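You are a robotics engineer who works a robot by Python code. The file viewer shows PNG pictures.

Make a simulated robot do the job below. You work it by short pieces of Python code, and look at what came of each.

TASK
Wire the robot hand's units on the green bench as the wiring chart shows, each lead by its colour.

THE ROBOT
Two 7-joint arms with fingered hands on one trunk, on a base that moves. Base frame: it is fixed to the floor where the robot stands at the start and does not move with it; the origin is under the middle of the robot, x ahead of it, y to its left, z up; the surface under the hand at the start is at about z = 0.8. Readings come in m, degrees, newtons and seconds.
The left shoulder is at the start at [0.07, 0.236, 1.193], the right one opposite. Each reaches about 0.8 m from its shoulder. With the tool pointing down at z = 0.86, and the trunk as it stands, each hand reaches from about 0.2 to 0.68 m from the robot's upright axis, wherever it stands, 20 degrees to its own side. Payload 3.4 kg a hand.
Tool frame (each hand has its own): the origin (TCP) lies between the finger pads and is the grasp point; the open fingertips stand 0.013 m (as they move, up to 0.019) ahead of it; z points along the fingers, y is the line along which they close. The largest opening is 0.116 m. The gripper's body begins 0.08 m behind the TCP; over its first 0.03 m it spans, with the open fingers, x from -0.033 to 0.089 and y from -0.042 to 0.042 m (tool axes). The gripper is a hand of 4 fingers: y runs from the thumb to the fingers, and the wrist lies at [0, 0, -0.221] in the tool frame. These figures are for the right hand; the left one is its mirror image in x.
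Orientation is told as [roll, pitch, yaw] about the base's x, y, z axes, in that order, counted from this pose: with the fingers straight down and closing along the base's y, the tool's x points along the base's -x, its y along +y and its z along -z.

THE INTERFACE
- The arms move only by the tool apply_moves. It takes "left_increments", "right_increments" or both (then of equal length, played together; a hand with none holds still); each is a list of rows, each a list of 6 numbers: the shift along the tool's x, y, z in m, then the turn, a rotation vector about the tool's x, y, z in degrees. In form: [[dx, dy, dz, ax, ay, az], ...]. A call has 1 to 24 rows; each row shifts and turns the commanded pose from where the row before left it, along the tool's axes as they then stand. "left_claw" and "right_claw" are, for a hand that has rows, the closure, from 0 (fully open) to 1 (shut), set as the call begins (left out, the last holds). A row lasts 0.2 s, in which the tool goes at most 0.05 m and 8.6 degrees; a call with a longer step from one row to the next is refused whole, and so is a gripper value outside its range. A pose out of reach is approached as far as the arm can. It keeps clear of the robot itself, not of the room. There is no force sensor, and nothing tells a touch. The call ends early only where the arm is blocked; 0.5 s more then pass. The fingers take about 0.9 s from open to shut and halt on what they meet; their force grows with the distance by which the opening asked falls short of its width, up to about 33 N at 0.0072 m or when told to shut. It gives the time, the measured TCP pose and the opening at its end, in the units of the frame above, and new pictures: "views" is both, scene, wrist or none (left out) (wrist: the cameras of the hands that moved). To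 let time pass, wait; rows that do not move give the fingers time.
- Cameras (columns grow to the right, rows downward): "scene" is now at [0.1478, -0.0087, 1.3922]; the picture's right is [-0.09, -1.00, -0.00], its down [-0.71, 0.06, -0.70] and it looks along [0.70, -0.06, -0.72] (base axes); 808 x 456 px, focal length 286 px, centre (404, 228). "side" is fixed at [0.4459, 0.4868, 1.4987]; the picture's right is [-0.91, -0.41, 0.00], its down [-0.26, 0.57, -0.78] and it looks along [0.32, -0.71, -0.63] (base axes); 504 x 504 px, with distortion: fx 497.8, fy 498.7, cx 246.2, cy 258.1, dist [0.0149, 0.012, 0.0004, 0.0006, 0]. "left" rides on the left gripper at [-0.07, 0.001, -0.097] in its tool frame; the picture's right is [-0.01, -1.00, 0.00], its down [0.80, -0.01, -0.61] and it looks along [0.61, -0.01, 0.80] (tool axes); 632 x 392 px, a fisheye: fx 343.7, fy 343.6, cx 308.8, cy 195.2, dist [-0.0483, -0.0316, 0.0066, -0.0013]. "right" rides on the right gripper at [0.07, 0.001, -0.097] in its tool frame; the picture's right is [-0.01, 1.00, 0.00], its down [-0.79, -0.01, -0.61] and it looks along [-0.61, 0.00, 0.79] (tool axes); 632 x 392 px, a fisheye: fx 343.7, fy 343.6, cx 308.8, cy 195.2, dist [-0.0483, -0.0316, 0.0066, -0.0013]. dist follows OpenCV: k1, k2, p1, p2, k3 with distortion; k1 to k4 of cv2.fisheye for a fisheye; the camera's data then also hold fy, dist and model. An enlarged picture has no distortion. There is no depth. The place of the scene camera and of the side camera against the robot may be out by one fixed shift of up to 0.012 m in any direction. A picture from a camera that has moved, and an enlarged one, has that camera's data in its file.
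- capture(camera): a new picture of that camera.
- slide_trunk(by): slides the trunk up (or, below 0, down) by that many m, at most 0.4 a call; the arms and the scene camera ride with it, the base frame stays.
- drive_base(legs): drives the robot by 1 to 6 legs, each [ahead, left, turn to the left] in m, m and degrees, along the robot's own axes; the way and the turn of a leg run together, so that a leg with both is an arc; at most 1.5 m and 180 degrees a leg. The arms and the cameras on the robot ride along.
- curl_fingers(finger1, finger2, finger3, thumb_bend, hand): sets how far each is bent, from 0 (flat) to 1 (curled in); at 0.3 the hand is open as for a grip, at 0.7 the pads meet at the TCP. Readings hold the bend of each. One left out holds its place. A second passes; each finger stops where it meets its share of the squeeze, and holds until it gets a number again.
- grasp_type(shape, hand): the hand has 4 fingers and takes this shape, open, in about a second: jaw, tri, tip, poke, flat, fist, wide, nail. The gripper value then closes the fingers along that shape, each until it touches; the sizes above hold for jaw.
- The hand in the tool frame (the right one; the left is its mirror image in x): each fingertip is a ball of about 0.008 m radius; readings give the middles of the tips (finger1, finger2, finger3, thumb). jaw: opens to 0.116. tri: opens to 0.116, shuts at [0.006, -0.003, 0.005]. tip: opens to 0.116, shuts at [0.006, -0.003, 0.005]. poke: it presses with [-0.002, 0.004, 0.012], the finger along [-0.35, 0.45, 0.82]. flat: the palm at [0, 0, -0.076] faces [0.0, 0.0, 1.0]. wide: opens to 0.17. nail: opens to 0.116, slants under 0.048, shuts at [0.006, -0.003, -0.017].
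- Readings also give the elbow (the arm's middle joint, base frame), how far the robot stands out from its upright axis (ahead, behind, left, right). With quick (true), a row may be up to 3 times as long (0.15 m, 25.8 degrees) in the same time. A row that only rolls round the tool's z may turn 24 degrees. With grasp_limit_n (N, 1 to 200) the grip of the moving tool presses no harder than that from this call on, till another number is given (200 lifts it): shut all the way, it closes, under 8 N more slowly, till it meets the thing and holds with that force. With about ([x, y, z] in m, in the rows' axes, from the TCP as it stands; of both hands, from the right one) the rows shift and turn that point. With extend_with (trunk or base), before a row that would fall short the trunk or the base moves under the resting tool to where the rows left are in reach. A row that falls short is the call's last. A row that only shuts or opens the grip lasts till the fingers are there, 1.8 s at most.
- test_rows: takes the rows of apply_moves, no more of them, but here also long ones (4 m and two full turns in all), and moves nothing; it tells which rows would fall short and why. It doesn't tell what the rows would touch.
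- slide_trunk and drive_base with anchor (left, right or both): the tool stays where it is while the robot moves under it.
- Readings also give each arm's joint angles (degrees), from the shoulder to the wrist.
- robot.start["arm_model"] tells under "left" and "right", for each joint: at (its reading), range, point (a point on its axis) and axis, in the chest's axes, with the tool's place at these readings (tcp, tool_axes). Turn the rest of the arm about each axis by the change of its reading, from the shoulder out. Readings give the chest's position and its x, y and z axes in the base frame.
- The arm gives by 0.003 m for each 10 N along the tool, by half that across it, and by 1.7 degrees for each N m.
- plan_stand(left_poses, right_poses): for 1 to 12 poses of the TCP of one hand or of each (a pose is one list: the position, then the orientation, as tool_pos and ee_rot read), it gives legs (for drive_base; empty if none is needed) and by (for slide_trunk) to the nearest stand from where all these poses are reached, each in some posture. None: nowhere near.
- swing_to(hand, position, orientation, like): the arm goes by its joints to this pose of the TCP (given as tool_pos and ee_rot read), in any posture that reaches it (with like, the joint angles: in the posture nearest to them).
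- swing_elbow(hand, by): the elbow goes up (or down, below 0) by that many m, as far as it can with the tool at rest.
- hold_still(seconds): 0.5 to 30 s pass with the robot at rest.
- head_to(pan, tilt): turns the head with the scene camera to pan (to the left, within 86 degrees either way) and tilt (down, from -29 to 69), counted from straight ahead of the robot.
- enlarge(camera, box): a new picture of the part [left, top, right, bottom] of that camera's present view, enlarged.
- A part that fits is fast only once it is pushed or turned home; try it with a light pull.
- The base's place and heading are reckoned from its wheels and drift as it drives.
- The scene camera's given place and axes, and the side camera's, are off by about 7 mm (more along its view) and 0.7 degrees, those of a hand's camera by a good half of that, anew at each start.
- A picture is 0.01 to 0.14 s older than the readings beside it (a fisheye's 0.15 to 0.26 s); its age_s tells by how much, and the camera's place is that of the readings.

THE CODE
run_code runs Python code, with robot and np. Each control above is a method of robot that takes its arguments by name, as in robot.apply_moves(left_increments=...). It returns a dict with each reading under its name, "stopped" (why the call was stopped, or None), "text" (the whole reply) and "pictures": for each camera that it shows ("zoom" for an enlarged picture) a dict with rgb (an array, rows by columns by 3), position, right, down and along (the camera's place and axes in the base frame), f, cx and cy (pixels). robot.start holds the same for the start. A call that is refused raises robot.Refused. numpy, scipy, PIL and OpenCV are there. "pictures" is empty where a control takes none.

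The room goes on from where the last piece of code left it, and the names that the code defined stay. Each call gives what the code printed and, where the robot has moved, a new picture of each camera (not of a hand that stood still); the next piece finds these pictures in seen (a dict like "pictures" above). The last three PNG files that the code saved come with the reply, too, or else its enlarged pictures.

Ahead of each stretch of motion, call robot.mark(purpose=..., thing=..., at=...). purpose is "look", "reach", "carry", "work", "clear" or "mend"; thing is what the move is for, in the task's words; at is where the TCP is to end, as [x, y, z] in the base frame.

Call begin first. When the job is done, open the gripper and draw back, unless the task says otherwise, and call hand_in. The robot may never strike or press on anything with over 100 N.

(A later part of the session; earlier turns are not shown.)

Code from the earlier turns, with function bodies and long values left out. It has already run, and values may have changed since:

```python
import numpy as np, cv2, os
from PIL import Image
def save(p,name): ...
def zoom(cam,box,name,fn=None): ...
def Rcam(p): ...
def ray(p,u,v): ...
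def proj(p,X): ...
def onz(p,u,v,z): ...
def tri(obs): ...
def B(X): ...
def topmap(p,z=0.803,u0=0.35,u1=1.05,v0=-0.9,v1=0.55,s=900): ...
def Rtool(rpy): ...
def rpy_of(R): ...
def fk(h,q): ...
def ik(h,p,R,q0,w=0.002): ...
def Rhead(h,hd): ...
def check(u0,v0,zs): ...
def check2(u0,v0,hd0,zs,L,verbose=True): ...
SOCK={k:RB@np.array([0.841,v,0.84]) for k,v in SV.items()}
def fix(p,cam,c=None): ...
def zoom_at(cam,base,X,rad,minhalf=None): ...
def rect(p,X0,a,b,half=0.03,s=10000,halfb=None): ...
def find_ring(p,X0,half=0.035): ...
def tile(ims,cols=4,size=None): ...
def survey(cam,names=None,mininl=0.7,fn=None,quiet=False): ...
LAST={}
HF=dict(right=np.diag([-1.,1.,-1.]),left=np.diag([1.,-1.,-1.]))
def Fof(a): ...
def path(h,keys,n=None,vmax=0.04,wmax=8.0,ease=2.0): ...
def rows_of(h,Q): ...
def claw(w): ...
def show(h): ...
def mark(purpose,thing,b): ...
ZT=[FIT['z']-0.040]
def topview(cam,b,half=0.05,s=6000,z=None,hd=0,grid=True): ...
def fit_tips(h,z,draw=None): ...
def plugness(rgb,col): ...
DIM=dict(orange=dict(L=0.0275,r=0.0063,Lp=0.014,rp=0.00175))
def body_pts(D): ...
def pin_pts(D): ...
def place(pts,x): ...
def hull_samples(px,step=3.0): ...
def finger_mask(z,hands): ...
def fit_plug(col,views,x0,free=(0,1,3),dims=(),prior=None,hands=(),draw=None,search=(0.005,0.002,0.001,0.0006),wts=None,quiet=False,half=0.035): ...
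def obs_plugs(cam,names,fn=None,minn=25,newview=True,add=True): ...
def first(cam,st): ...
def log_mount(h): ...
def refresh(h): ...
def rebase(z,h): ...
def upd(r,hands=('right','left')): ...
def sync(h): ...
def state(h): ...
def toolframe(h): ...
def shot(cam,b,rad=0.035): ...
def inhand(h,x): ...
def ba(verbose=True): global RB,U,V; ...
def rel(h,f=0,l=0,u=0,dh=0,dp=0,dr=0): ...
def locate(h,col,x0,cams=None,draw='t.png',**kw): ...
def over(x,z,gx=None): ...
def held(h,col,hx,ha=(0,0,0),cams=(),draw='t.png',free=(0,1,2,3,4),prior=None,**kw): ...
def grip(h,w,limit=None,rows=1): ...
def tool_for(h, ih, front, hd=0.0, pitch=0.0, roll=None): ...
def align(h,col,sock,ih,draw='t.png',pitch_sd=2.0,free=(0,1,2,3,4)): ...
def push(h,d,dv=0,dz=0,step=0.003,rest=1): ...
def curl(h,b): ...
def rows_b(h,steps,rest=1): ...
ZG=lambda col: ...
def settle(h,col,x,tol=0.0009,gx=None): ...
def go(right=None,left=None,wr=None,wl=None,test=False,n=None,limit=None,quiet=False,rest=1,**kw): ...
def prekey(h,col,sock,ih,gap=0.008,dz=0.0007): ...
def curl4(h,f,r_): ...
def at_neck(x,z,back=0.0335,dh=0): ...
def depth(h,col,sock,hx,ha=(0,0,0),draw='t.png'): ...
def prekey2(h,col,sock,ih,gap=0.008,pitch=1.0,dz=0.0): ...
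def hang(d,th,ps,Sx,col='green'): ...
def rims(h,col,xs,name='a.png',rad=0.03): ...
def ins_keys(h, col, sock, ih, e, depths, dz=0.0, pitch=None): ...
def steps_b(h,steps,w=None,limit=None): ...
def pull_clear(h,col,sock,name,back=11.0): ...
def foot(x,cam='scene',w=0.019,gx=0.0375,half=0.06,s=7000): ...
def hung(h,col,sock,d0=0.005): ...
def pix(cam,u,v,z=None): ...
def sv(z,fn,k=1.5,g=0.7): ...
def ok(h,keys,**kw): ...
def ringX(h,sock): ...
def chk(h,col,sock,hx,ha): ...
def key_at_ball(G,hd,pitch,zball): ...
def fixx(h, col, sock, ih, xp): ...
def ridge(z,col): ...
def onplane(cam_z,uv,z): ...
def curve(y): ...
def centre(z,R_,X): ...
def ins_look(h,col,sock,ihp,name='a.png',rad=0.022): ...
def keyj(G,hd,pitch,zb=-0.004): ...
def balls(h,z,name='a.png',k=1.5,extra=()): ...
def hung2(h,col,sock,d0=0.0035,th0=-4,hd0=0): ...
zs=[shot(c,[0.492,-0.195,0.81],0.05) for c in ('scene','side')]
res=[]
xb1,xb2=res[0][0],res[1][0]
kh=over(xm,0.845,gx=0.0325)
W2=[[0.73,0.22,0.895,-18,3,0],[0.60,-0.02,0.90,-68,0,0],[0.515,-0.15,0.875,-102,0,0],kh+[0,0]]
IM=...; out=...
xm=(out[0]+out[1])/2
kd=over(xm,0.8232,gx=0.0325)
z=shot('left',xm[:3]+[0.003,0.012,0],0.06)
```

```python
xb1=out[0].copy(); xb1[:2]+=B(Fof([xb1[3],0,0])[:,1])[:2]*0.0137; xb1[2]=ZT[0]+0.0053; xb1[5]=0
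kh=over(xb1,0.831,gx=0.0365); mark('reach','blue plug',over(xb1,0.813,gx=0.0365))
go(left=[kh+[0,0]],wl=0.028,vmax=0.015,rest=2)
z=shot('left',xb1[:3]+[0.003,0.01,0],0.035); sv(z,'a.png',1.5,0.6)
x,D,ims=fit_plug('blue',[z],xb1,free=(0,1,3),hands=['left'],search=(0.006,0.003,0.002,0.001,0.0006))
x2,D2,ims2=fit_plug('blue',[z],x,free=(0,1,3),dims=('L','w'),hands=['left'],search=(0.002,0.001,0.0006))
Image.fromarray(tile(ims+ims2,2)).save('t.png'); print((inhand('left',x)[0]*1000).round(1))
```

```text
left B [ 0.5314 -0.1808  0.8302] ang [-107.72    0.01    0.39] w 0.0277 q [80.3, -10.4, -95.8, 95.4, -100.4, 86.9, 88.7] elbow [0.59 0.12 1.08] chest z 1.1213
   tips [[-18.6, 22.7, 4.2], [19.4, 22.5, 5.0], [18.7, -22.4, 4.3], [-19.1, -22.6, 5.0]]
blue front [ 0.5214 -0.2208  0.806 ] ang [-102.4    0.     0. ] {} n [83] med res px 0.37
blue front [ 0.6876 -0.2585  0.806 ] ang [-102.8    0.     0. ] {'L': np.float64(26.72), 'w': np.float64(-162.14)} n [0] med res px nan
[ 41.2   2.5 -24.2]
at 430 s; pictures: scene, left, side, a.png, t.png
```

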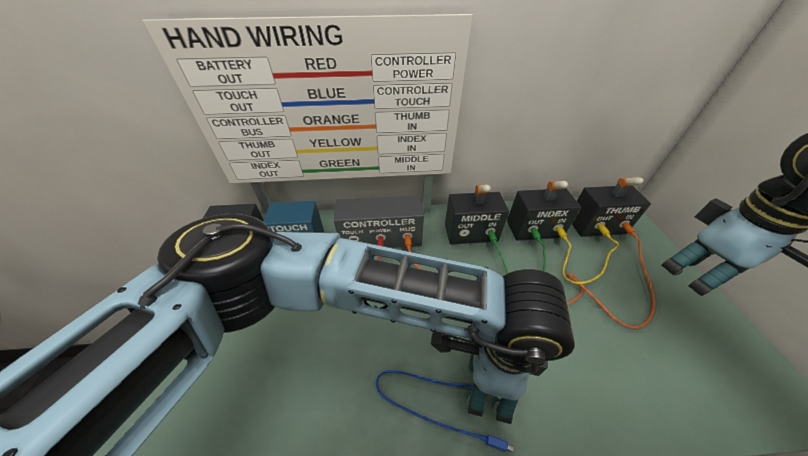

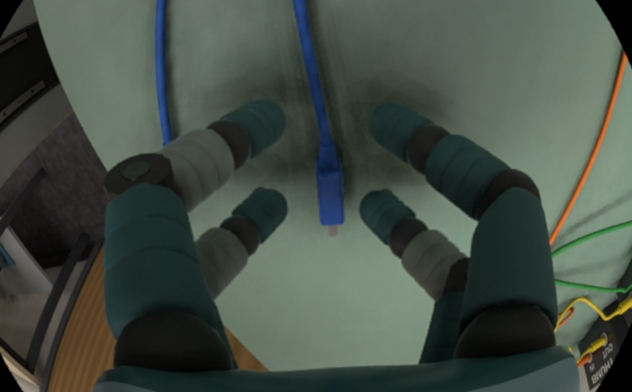

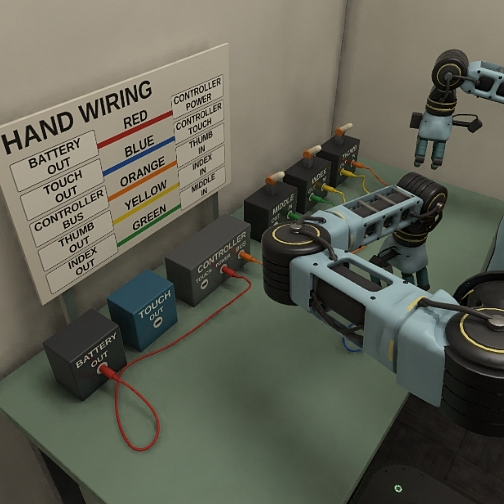

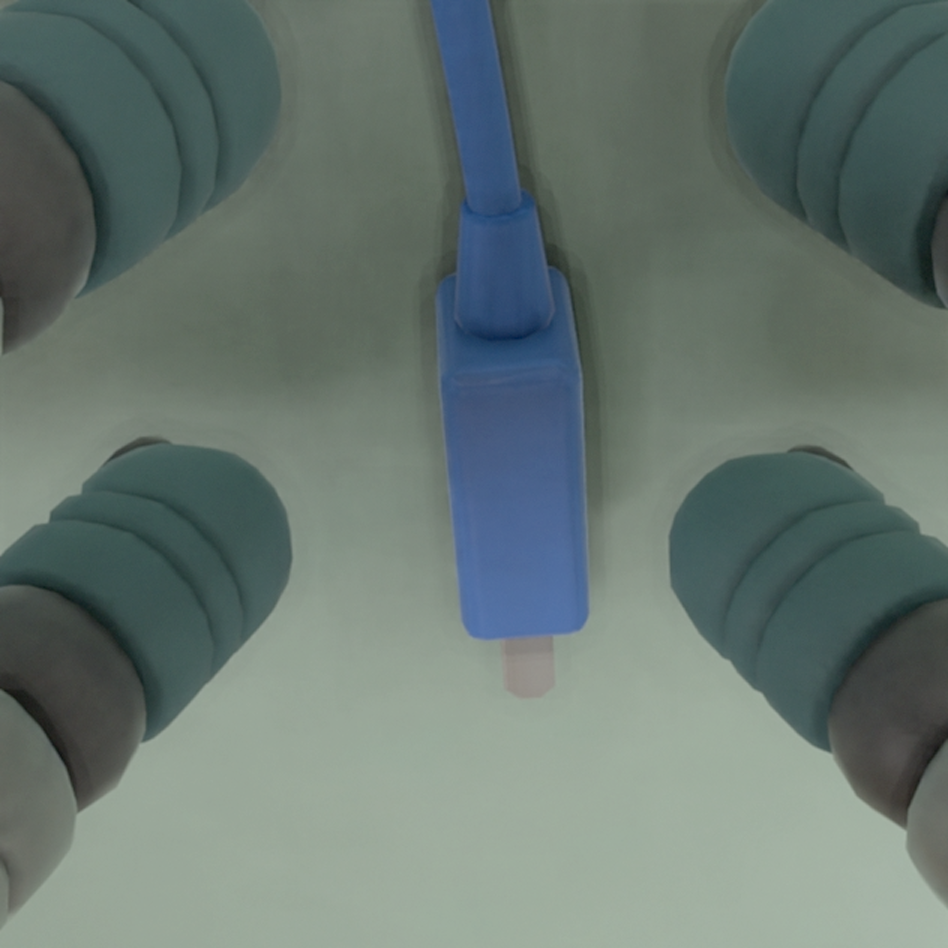

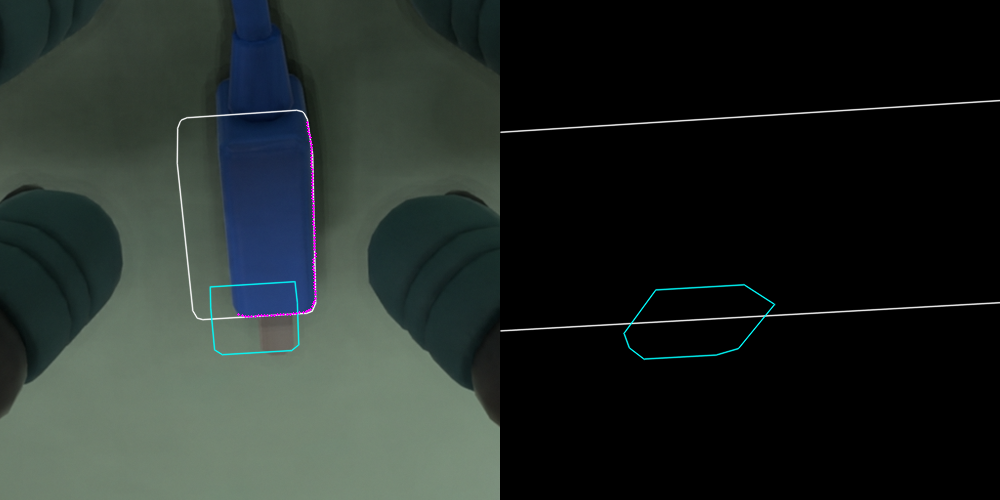

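```python
x0=x.copy(); x0[:2]+=B(Fof([x0[3],0,0])[:,1])[:2]*0.003; x0[2]=ZT[0]+0.0084; x0[5]=90
xb1,D,ims=fit_plug('blue',[z],x0,free=(0,1,3),hands=['left'],search=(0.006,0.003,0.002,0.001,0.0006))
x2,D2,ims2=fit_plug('blue',[z],xb1,free=(0,1,3,5),dims=('L','h'),hands=['left'],search=(0.002,0.001,0.0006))
print((inhand('left',xb1)[0]*1000).round(1))
z2=shot('scene',[0.456,-0.19,0.808],0.04); sv(z2,'a.png',1.5,0.7)
xb2,D,ims3=fit_plug('blue',[z2],np.array([0.451,-0.197,ZT[0]+0.0084,-112,0,90]),free=(0,1,3),search=(0.008,0.005,0.003,0.002,0.001,0.0006))
Image.fromarray(tile(ims+ims2+ims3,3)).save('t.png')
```

```text
blue front [ 0.5252 -0.2159  0.8091] ang [-102.    0.   90.] {} n [174] med res px 0.62
blue front [ 0.5251 -0.2159  0.8091] ang [-102.     0.    89.3] {'L': np.float64(26.99), 'h': np.float64(5.4)} n [173] med res px 0.22
[ 35.4   4.6 -21.1]
blue front [ 0.4528 -0.1956  0.8091] ang [-113.7    0.    90. ] {} n [109] med res px 0.24
at 430 s; pictures: a.png, t.png
```

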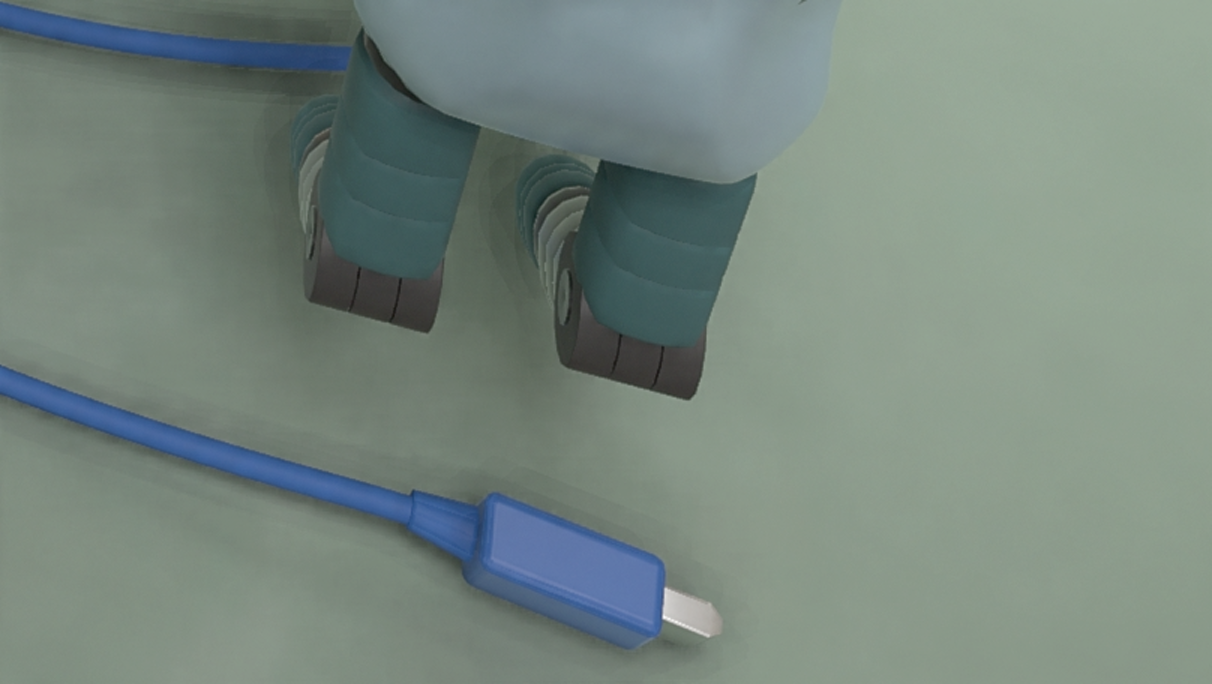

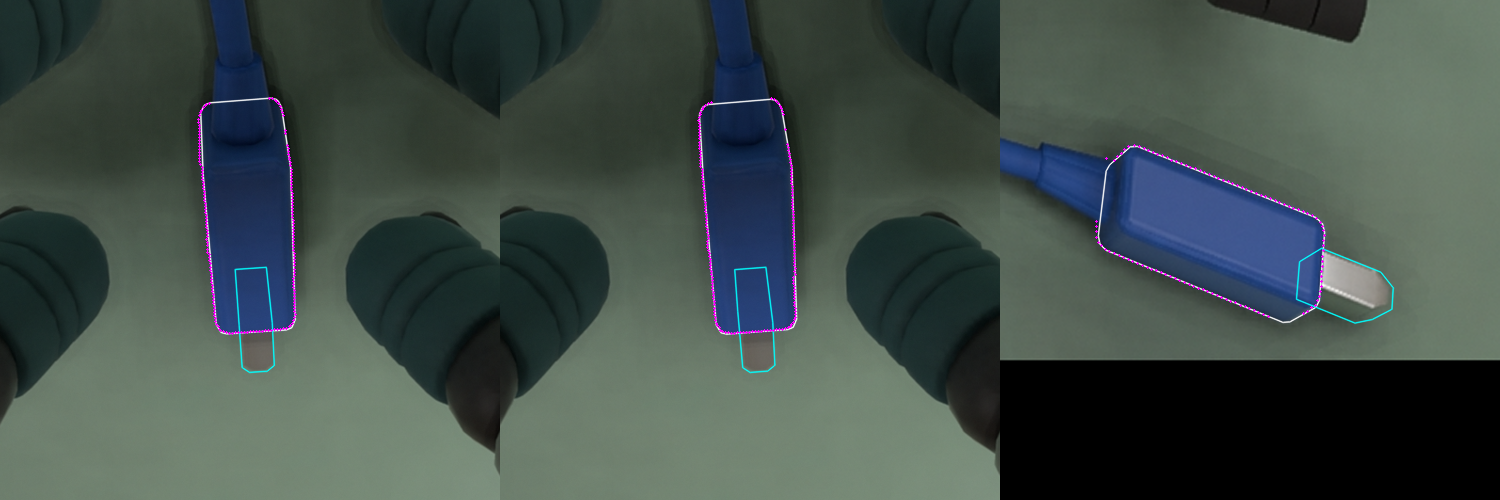

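```python
DIM['blue'].update(L=0.027,w=0.0085,h=0.0054)
def roll_keys(x,side,yb,path_=((-0.0165,0.012),(-0.0134,0.012),(-0.008,0.0175),(-0.001,0.0225),(0.008,0.0265)),pitch=4):
    F=Fof([x[3],0,0]); C=x[:3]-B(F[:,0])*0.0135; n=B(F[:,1])*side
    return [keyj(np.r_[(C+n*(y+yb))[:2],ZT[0]+H],x[3],pitch,zb=-0.0047) for y,H in path_]
ks=roll_keys(xb1,+1,0.0224); print(np.round(ks,4))
mark('mend','blue plug (roll it flat)',ks[-1])
go(left=[ks[0]],vmax=0.008,wmax=3,rest=0,quiet=True)
go(left=ks[1:],vmax=0.005,ease=1.0,rest=3)
z=shot('left',xb1[:3]+[0.018,0.008,0],0.04); sv(z,'a.png',1.5,0.6)
```

```text
[[   0.5376   -0.1857    0.8187 -102.0007    4.        0.    ]
 [   0.5406   -0.1863    0.8187 -102.0007    4.        0.    ]
 [   0.5459   -0.1875    0.8242 -102.0007    4.        0.    ]
 [   0.5528   -0.1889    0.8292 -102.0007    4.        0.    ]
 [   0.5616   -0.1908    0.8332 -102.0007    4.        0.    ]]
left B [ 0.5608 -0.1914  0.8342] ang [-101.84    4.08    0.21] w 0.0278 q [81.3, -15.1, -95.5, 84.4, -98.6, 90.0, 88.3] elbow [0.58 0.1  1.08] chest z 1.1213
   tips [[-18.6, 22.7, 4.2], [19.4, 22.5, 5.0], [18.7, -22.4, 4.3], [-19.1, -22.6, 5.0]]
at 433 s; pictures: scene, left, side, a.png
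```

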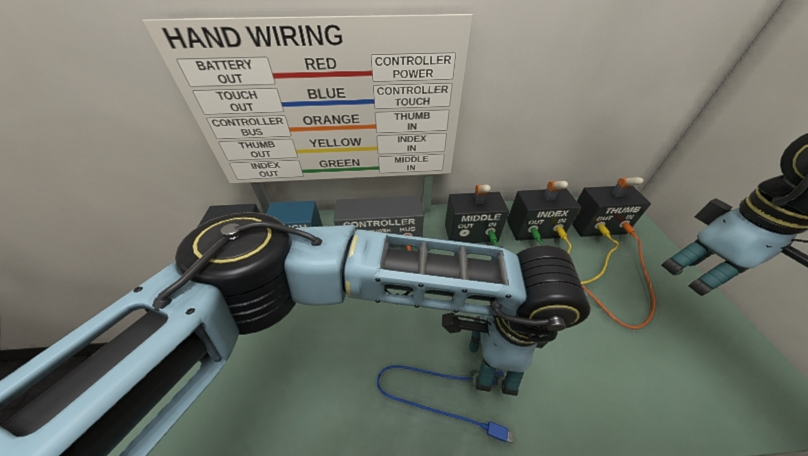

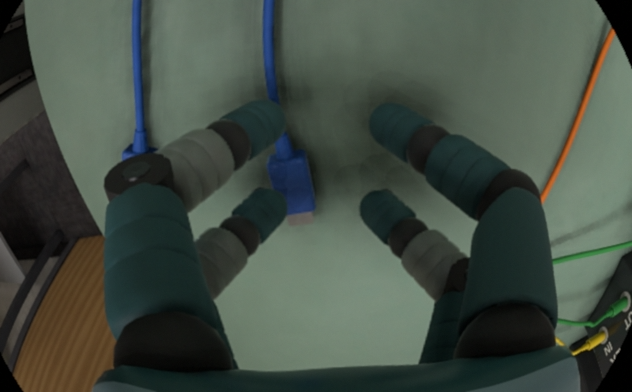

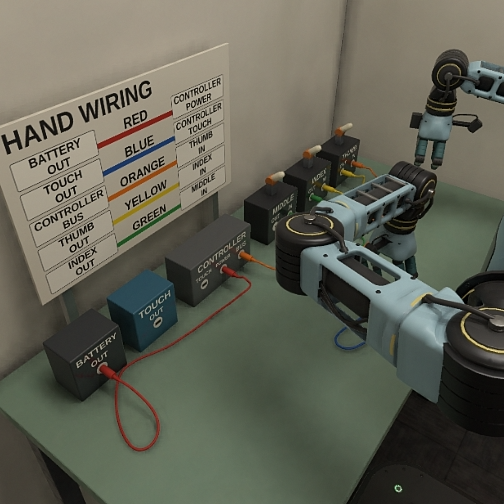

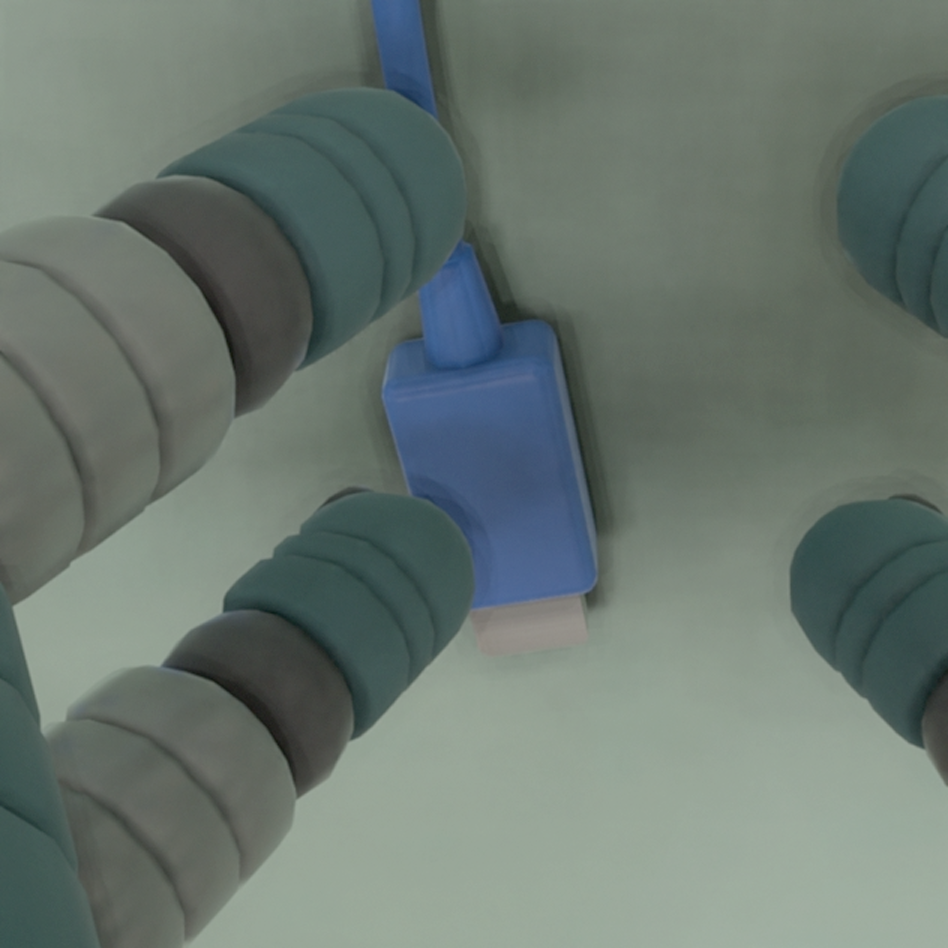

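```python
x0=xb1.copy(); x0[:2]+=B(Fof([x0[3],0,0])[:,1])[:2]*0.019; x0[2]=ZT[0]+0.0054; x0[5]=0; x0[3]=-97
xb1,D,ims=fit_plug('blue',[z],x0,free=(0,1,3),hands=['left'],search=(0.008,0.005,0.003,0.002,0.001,0.0006))
x2,D2,ims2=fit_plug('blue',[z],xb1,free=(0,1,3,5),dims=('L','w'),hands=['left'],search=(0.002,0.001,0.0006))
print((inhand('left',xb1)[0]*1000).round(1))
z2=shot('scene',[0.47,-0.19,0.808],0.04); sv(z2,'a.png',1.5,0.7)
xb2,D,ims3=fit_plug('blue',[z2],np.array([0.465,-0.203,ZT[0]+0.0054,-113,0,0]),free=(0,1,3),search=(0.008,0.005,0.003,0.002,0.001,0.0006))
Image.fromarray(tile(ims+ims2+ims3,3)).save('t.png')
```

```text
blue front [ 0.5433 -0.222   0.8061] ang [-90.7   0.    0. ] {} n [90] med res px 0.51
blue front [ 0.5433 -0.2221  0.8061] ang [-90.7   0.   -0.4] {'L': np.float64(27.76), 'w': np.float64(8.47)} n [95] med res px 0.26
[ 35.5 -10.9 -25.6]
blue front [ 0.4665 -0.2018  0.8061] ang [-114.8    0.     0. ] {} n [126] med res px 0.62
at 433 s; pictures: a.png, t.png
```

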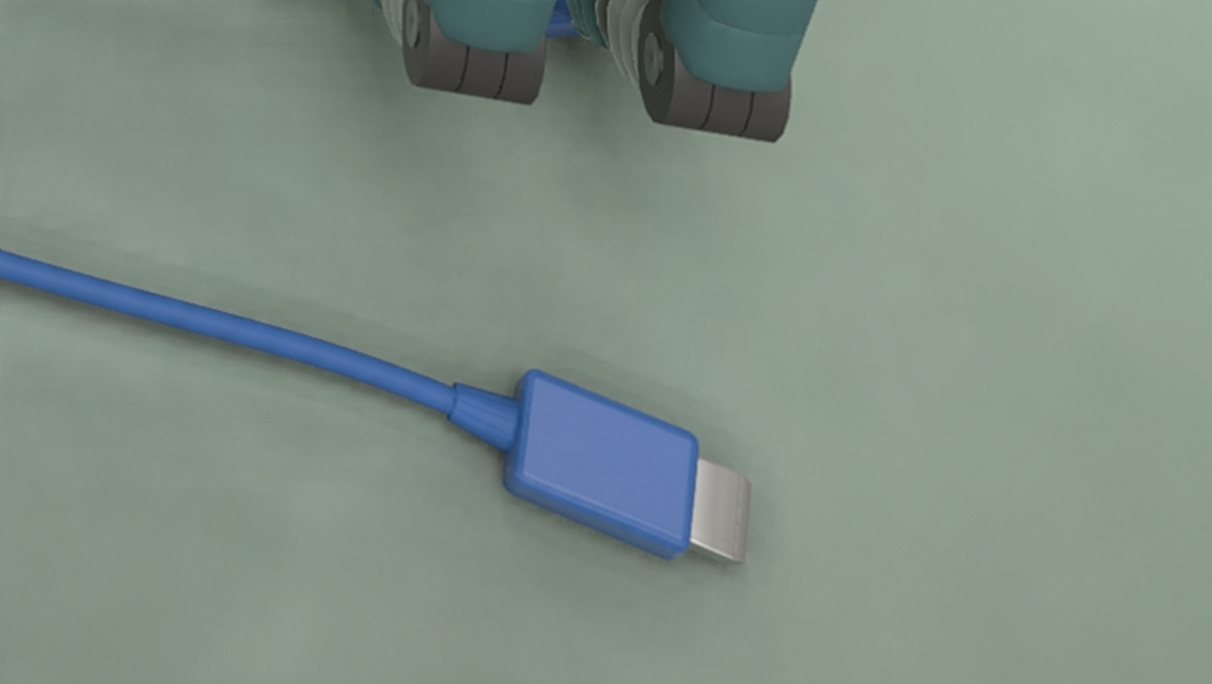

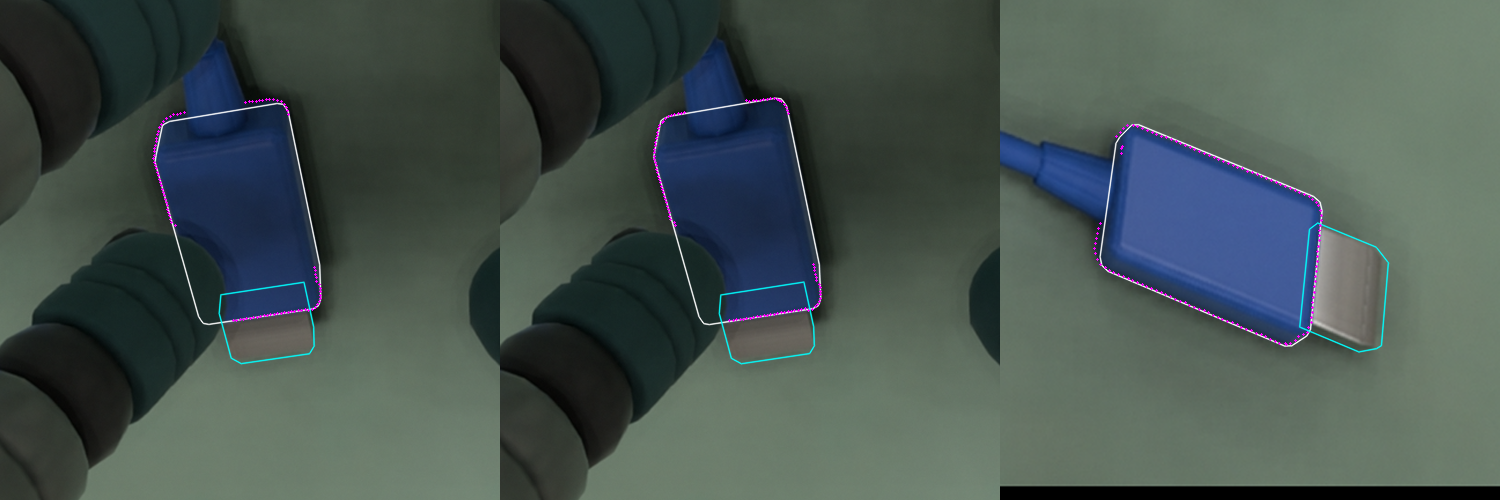

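```python
DIM['blue'].update(L=0.0278,w=0.0085,h=0.0055)
kd=over(xb1,0.8130,gx=0.0365); km=over(xb1,0.824,gx=0.0365); mark('reach','blue plug',kd)
go(left=[km+[2,0],kd+[1,0]],vmax=0.007,wmax=5,rest=2)
x=locate('left','blue',[xb1[0],xb1[1],xb1[3]],cams=['left'],free=(0,1,3)); ih=inhand('left',x); print((ih[0]*1000).round(2),ih[1].round(1))
x4=locate('left','blue',[x[0],x[1],x[3]],cams=['left'],free=(0,1,2,3),draw=None); print((inhand('left',x4)[0]*1000).round(2))
z=shot('left',x[:3]+[0,0.008,0],0.028); sv(z,'a.png',1.5,0.6)
x2,D2,ims2=fit_plug('blue',[z],x,free=(0,1,3,5),dims=('L','w'),hands=['left'],search=(0.002,0.001,0.0006))
p,a,F=state('left'); T=p+np.array(LAST['left_fingertips'])@(F@HF['left']).T; print([(B(t)-[0,0,ZT[0]]).round(4) for t in T])
```

```text
left B [ 0.5441 -0.1853  0.8144] ang [-90.84   0.87  -0.18] w 0.0274 q [78.4, -11.8, -97.0, 90.0, -101.2, 86.3, 101.9] elbow [0.58 0.11 1.07] chest z 1.1213
   tips [[-18.6, 22.7, 4.2], [19.4, 22.5, 5.0], [18.7, -22.4, 4.3], [-19.1, -22.6, 5.0]]
blue front [ 0.5439 -0.2214  0.8062] ang [-90.2   0.    0. ] {} n [175] med res px 0.48
[36.15  0.34 -7.68] [ 0.6 -0.9  0.2]
blue front [ 0.5438 -0.2227  0.8049] ang [-90.8   0.    0. ] {} n [169] med res px 0.31
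[37.47  0.31 -8.99]
blue front [ 0.5438 -0.2213  0.8062] ang [-90.4   0.    0.2] {'L': np.float64(27.26), 'w': np.float64(8.48)} n [160] med res px 0.49
[array([ 0.5217, -0.1663,  0.0099]), array([ 0.5213, -0.2043,  0.0085]), array([ 0.5662, -0.2043,  0.0091]), array([ 0.567 , -0.1665,  0.009 ])]
at 435 s; pictures: scene, left, side, t.png, a.png
```

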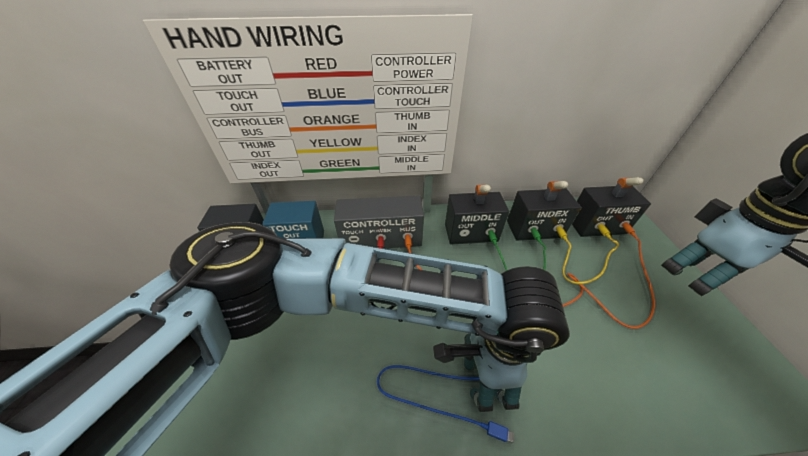

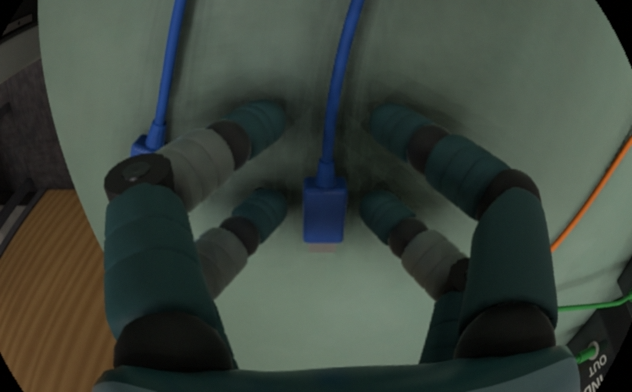

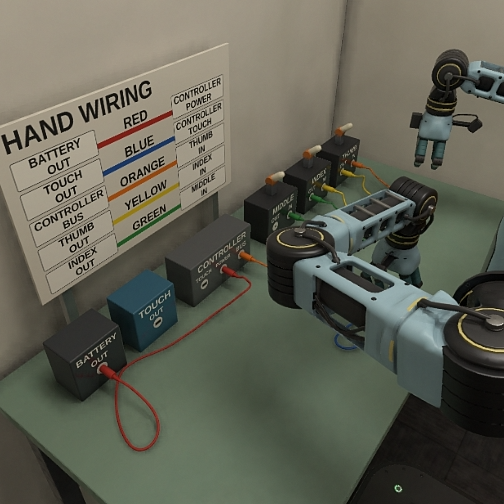

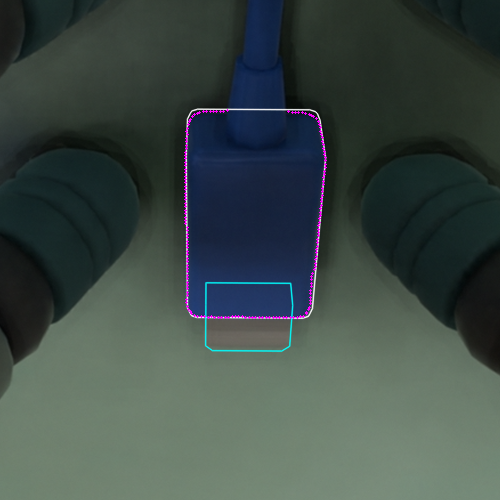

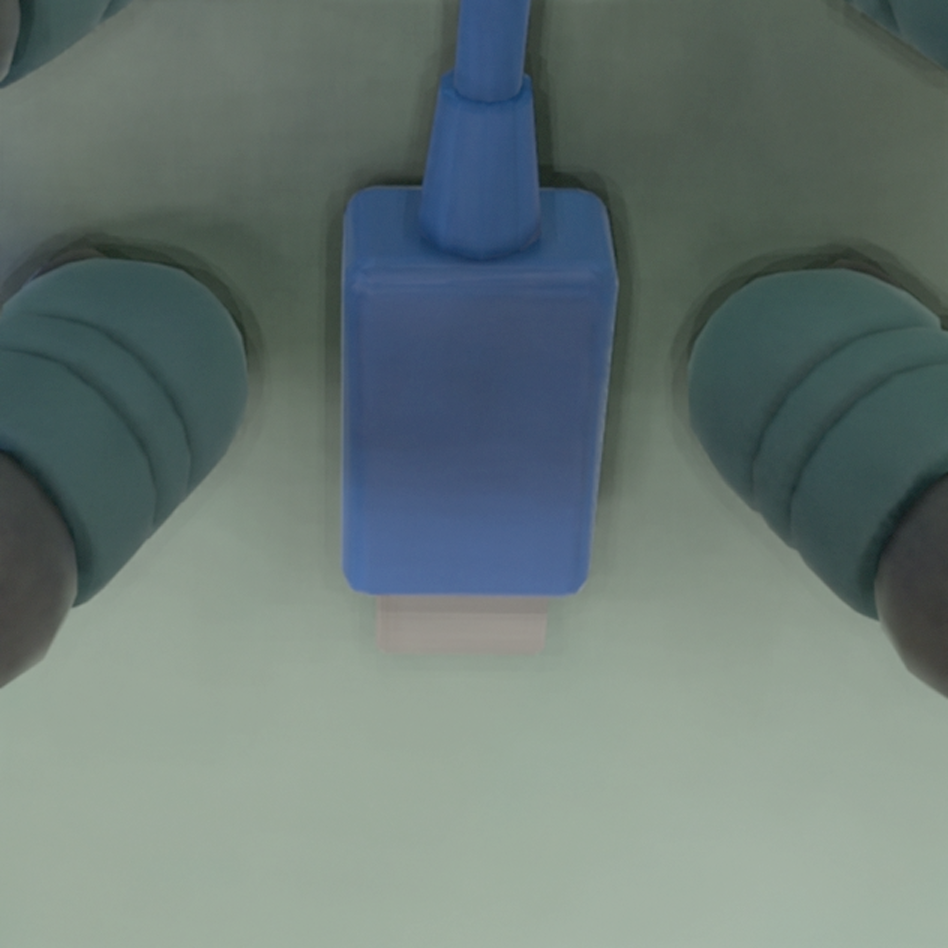

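```python
DIM['blue'].update(L=0.0273,w=0.00845,h=0.0055)
x=locate('left','blue',[x[0],x[1],x[3]],cams=['left'],free=(0,1,3),draw=None); ih=inhand('left',x); print((ih[0]*1000).round(2))
x4=locate('left','blue',[x[0],x[1],x[3]],cams=['left'],free=(0,1,2,3,4),draw=None); print((inhand('left',x4)[0]*1000).round(2))
XP=ih[0][0]
ihr=(np.array([XP,0.0002,-0.0076]),np.array([0.2,-0.9,0]))
kp=prekey2('left','blue','touch',ihr,gap=0.0055,pitch=0.0); kp[2]+=0.0015; print(np.round(kp,4))
b=B(state('left')[0])
Wc=[[b[0]+0.0005,b[1],0.823,-90.5,1,0],[0.575,-0.150,0.834,-62,0.5,0],[0.655,-0.01,0.844,-18,0.5,0],[0.735,0.125,0.849,0,0.5,0],[0.768,0.160,0.850,0,0.8,0],kp]
if ok('left',Wc,vmax=0.02,wmax=7):
    steps_b('left',[[0,0,-0.6]]+[[0,0,0]]*4,w=0.0055,limit=8)
    mark('carry','blue plug to TOUCH OUT',kp)
    go(left=Wc,vmax=0.02,wmax=7.5,rest=2)
    z=shot('left',B(SOCK['touch'])-[0.016,0,0],0.03); sv(z,'a.png',1.3,0.6)
    e,x,ih=align('left','blue','touch',ihr,pitch_sd=2.0)
    e2=fixx('left','blue','touch',ih,XP)
```

```text
blue front [ 0.5438 -0.2213  0.8062] ang [-90.5   0.    0. ] {} n [171] med res px 0.27
[36.12  0.29 -7.68]
blue front [ 0.5438 -0.2209  0.8065] ang [-90.4   0.9   0. ] {} n [169] med res px 0.27
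[35.72  0.26 -7.38]
[ 0.7869  0.1629  0.8501 -0.2     0.9    -0.0031]
left B [ 0.544  -0.1857  0.814 ] ang [-90.85   0.76  -0.25] w 0.0105 q [78.3, -11.7, -97.0, 90.0, -101.3, 86.2, 101.9] elbow [0.58 0.11 1.07] chest z 1.1213
   tips [[-18.9, 4.8, 1.5], [18.9, 13.0, 4.2], [19.3, -14.5, 4.0], [-19.1, -8.4, 3.1]]
left B [0.7876 0.1626 0.8489] ang [-0.25  0.82  0.11] w 0.0087 q [80.1, 40.6, -84.6, 84.9, -96.9, 88.7, 133.7] elbow [0.55 0.35 1.09] chest z 1.1223
   tips [[-18.9, 4.8, 1.5], [18.7, 13.6, 4.7], [19.8, -14.2, 4.9], [-19.6, -6.6, 3.3]]
blue front [0.8225 0.1621 0.8411] ang [-0.   3.7  0.1] {} n [107] med res px 0.30
in hand mm [35.02 -0.31 -7.25] ang [ 0.22  2.92 -0.  ] clock 443.5
ring r 10.904 inl 0.80; seen-map mm plane [-0.  -1.   1.7] size [ 1.23 -0.93  0.56]
tip - socket mm: by plane [-5.9   0.13 -1.67] by size [-7.13  0.07 -0.54] plug heading -0.0 pitch 3.7 roll 0.1
in hand [36.12 -0.24 -8.4 ] tip - socket [-5.62  0.16 -2.11]
at 444 s; pictures: scene, left, side, a.png, t.png
```

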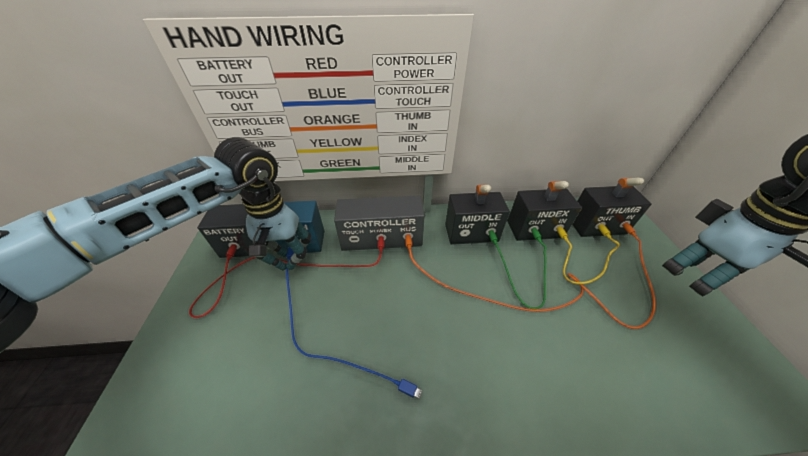

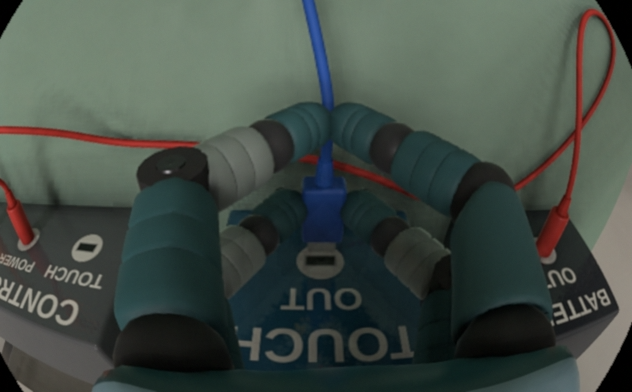

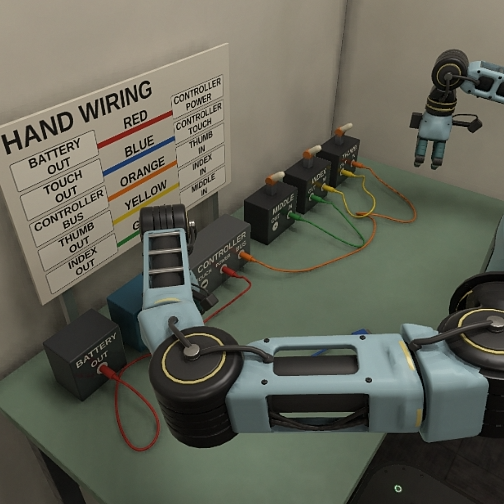

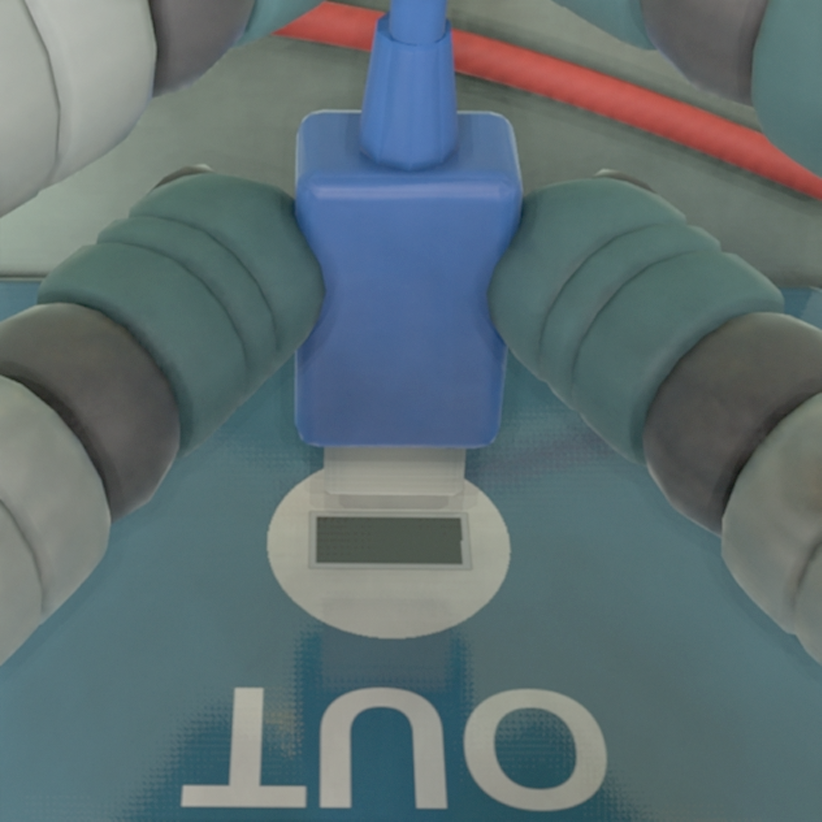

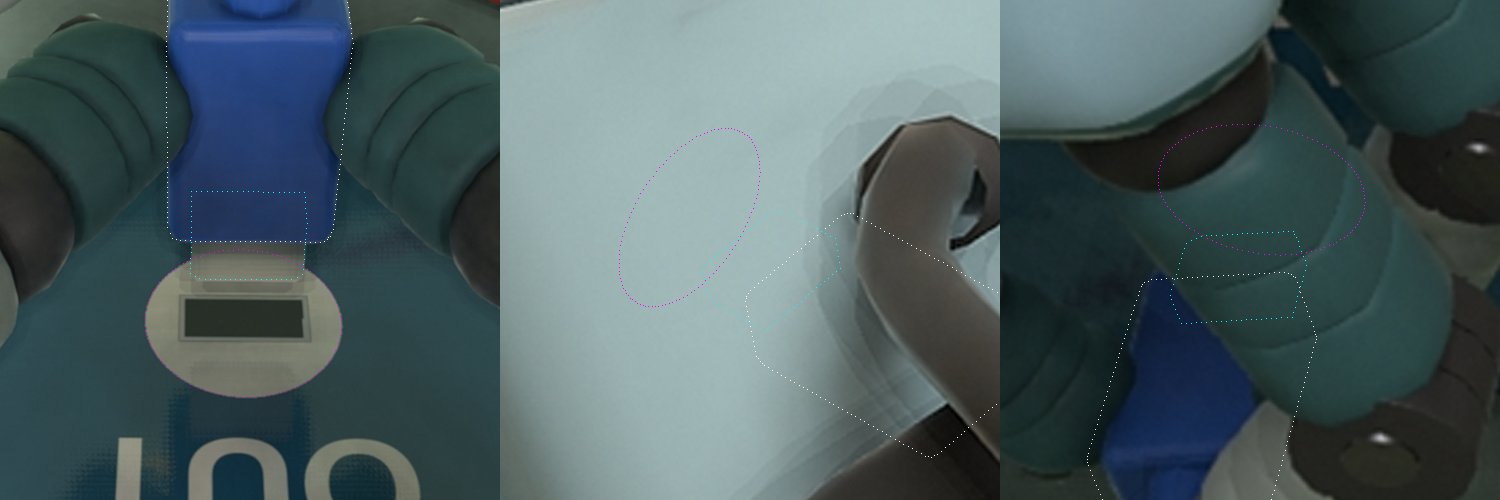

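```python
mark('work','blue plug into TOUCH OUT',B(SOCK['touch'])-[0.036,0,-0.008])
ihr=(np.array([0.0358,-0.00027,-0.00805]),np.array([0.2,1.3,0]))
e=np.array([-0.0063,0.00012,-0.00115])
ks=ins_keys('left','blue','touch',ihr,e,[-0.0013],pitch=0.3); print(np.round(ks,4))
go(left=ks,vmax=0.003,wmax=1,rest=2)
z=shot('left',B(SOCK['touch'])-[0.008,0,0],0.02); sv(z,'a.png',1.5,0.6)
e,x,ih=align('left','blue','touch',ihr,pitch_sd=2.0,draw=None)
e2=fixx('left','blue','touch',ih,0.0358)
```

```text
[[ 0.7923  0.1624  0.8486 -0.2    -1.      0.0035]]
left B [0.7918 0.1639 0.8499] ang [-0.23 -0.92  0.05] w 0.0087 q [80.0, 41.0, -84.7, 85.5, -98.2, 87.3, 134.0] elbow [0.55 0.36 1.08] chest z 1.1223
   tips [[-18.9, 4.8, 1.5], [18.7, 13.6, 4.7], [19.8, -14.2, 4.9], [-19.6, -6.6, 3.3]]
blue front [0.8271 0.1635 0.8431] ang [0.  1.6 0. ] {} n [107] med res px 0.28
in hand mm [35.22 -0.28 -7.43] ang [0.27 2.52 0.  ] clock 444.8
ring r 11.110 inl 0.68; seen-map mm plane [0.   0.07 0.77] size [-0.93  0.03  1.63]
tip - socket mm: by plane [-1.23  0.41  1.57] by size [-0.3   0.46  0.7 ] plug heading 0.0 pitch 1.6 roll 0.0
in hand [35.8  -0.24 -8.04] tip - socket [-0.03  0.48  0.41]
at 445 s; pictures: scene, left, side, a.png
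```

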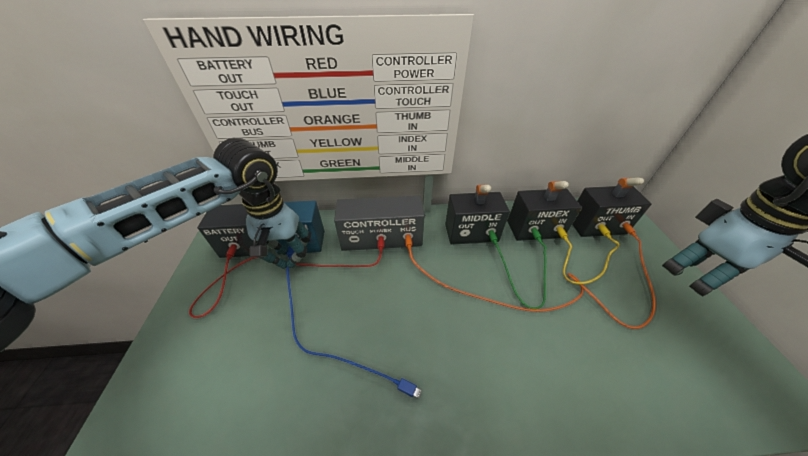

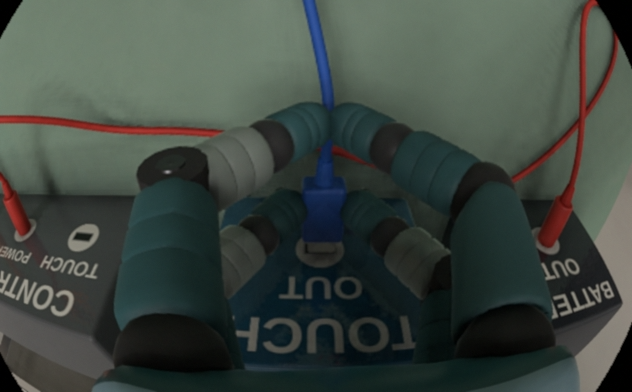

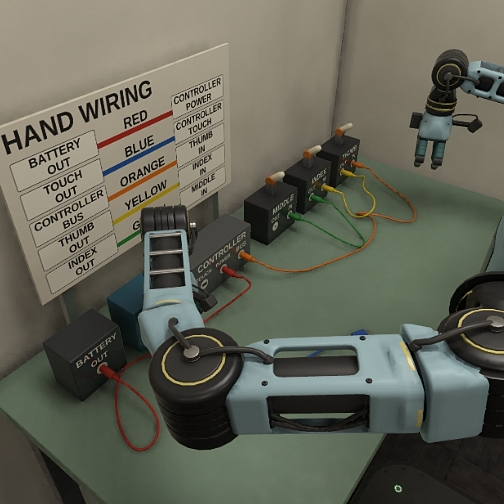

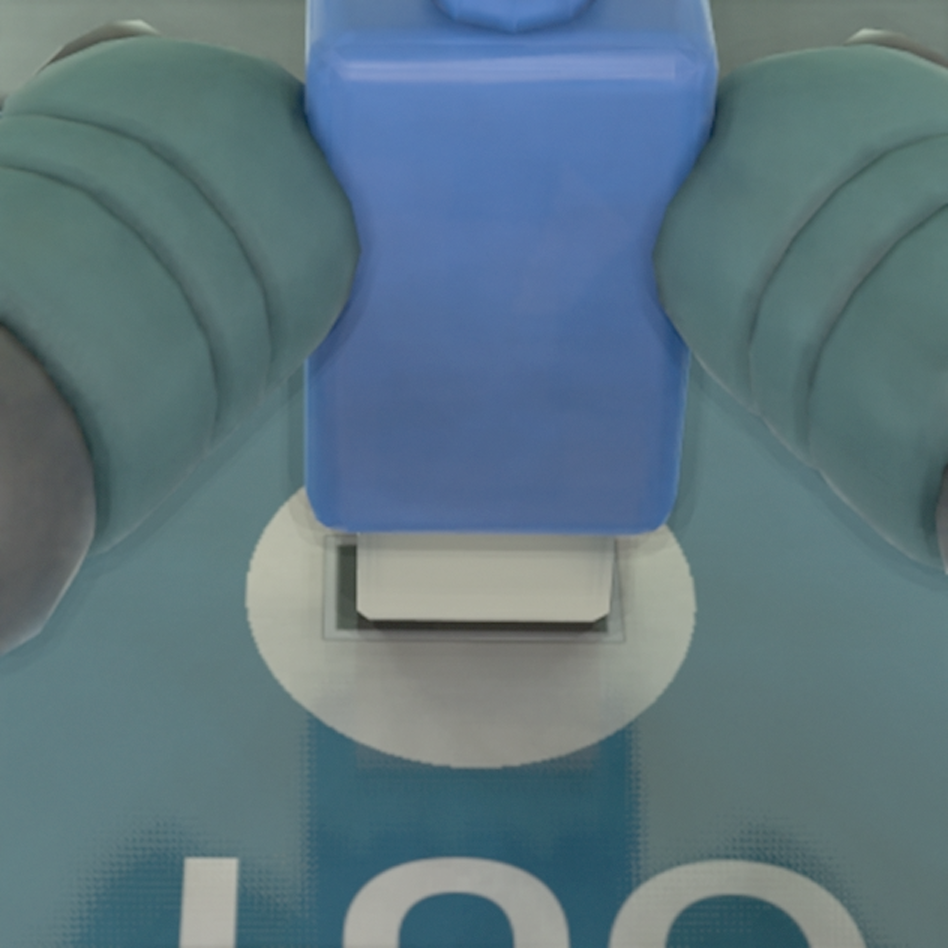

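```python
steps_b('left',[[-0.2,-0.5,-1.3],[0.6,0,0],[1.6,0,0],[1.8,0,0],[1.8,0,0],[0,0,0],[0,0,0]])
x,ih=ins_look('left','blue','touch',ih,rad=0.024)
```

```text
left B [0.7951 0.1636 0.8478] ang [-0.35 -0.83  0.03] w 0.0078 q [79.9, 40.0, -84.7, 83.7, -98.2, 87.3, 133.1] elbow [0.55 0.35 1.08] chest z 1.1212
   tips [[-18.9, 4.8, 1.5], [18.7, 13.6, 4.7], [19.8, -14.2, 4.9], [-19.6, -6.6, 3.3]]
blue front [0.83   0.163  0.8404] ang [-0.4  1.9  0. ] {} n [108] med res px 0.26
in hand mm [34.75 -0.35 -7.93] ang [-0.07  2.76 -0.  ] clock 446.3
if on axis: depth 2.2 lateral -0.39 in hand [34.5 -0.4 -7.7] | raw front-socket [-7.5 -0.4 -0.3] TCP-socket [-42.4   0.2   7.2]
at 446 s; pictures: scene, left, side, a.png
```

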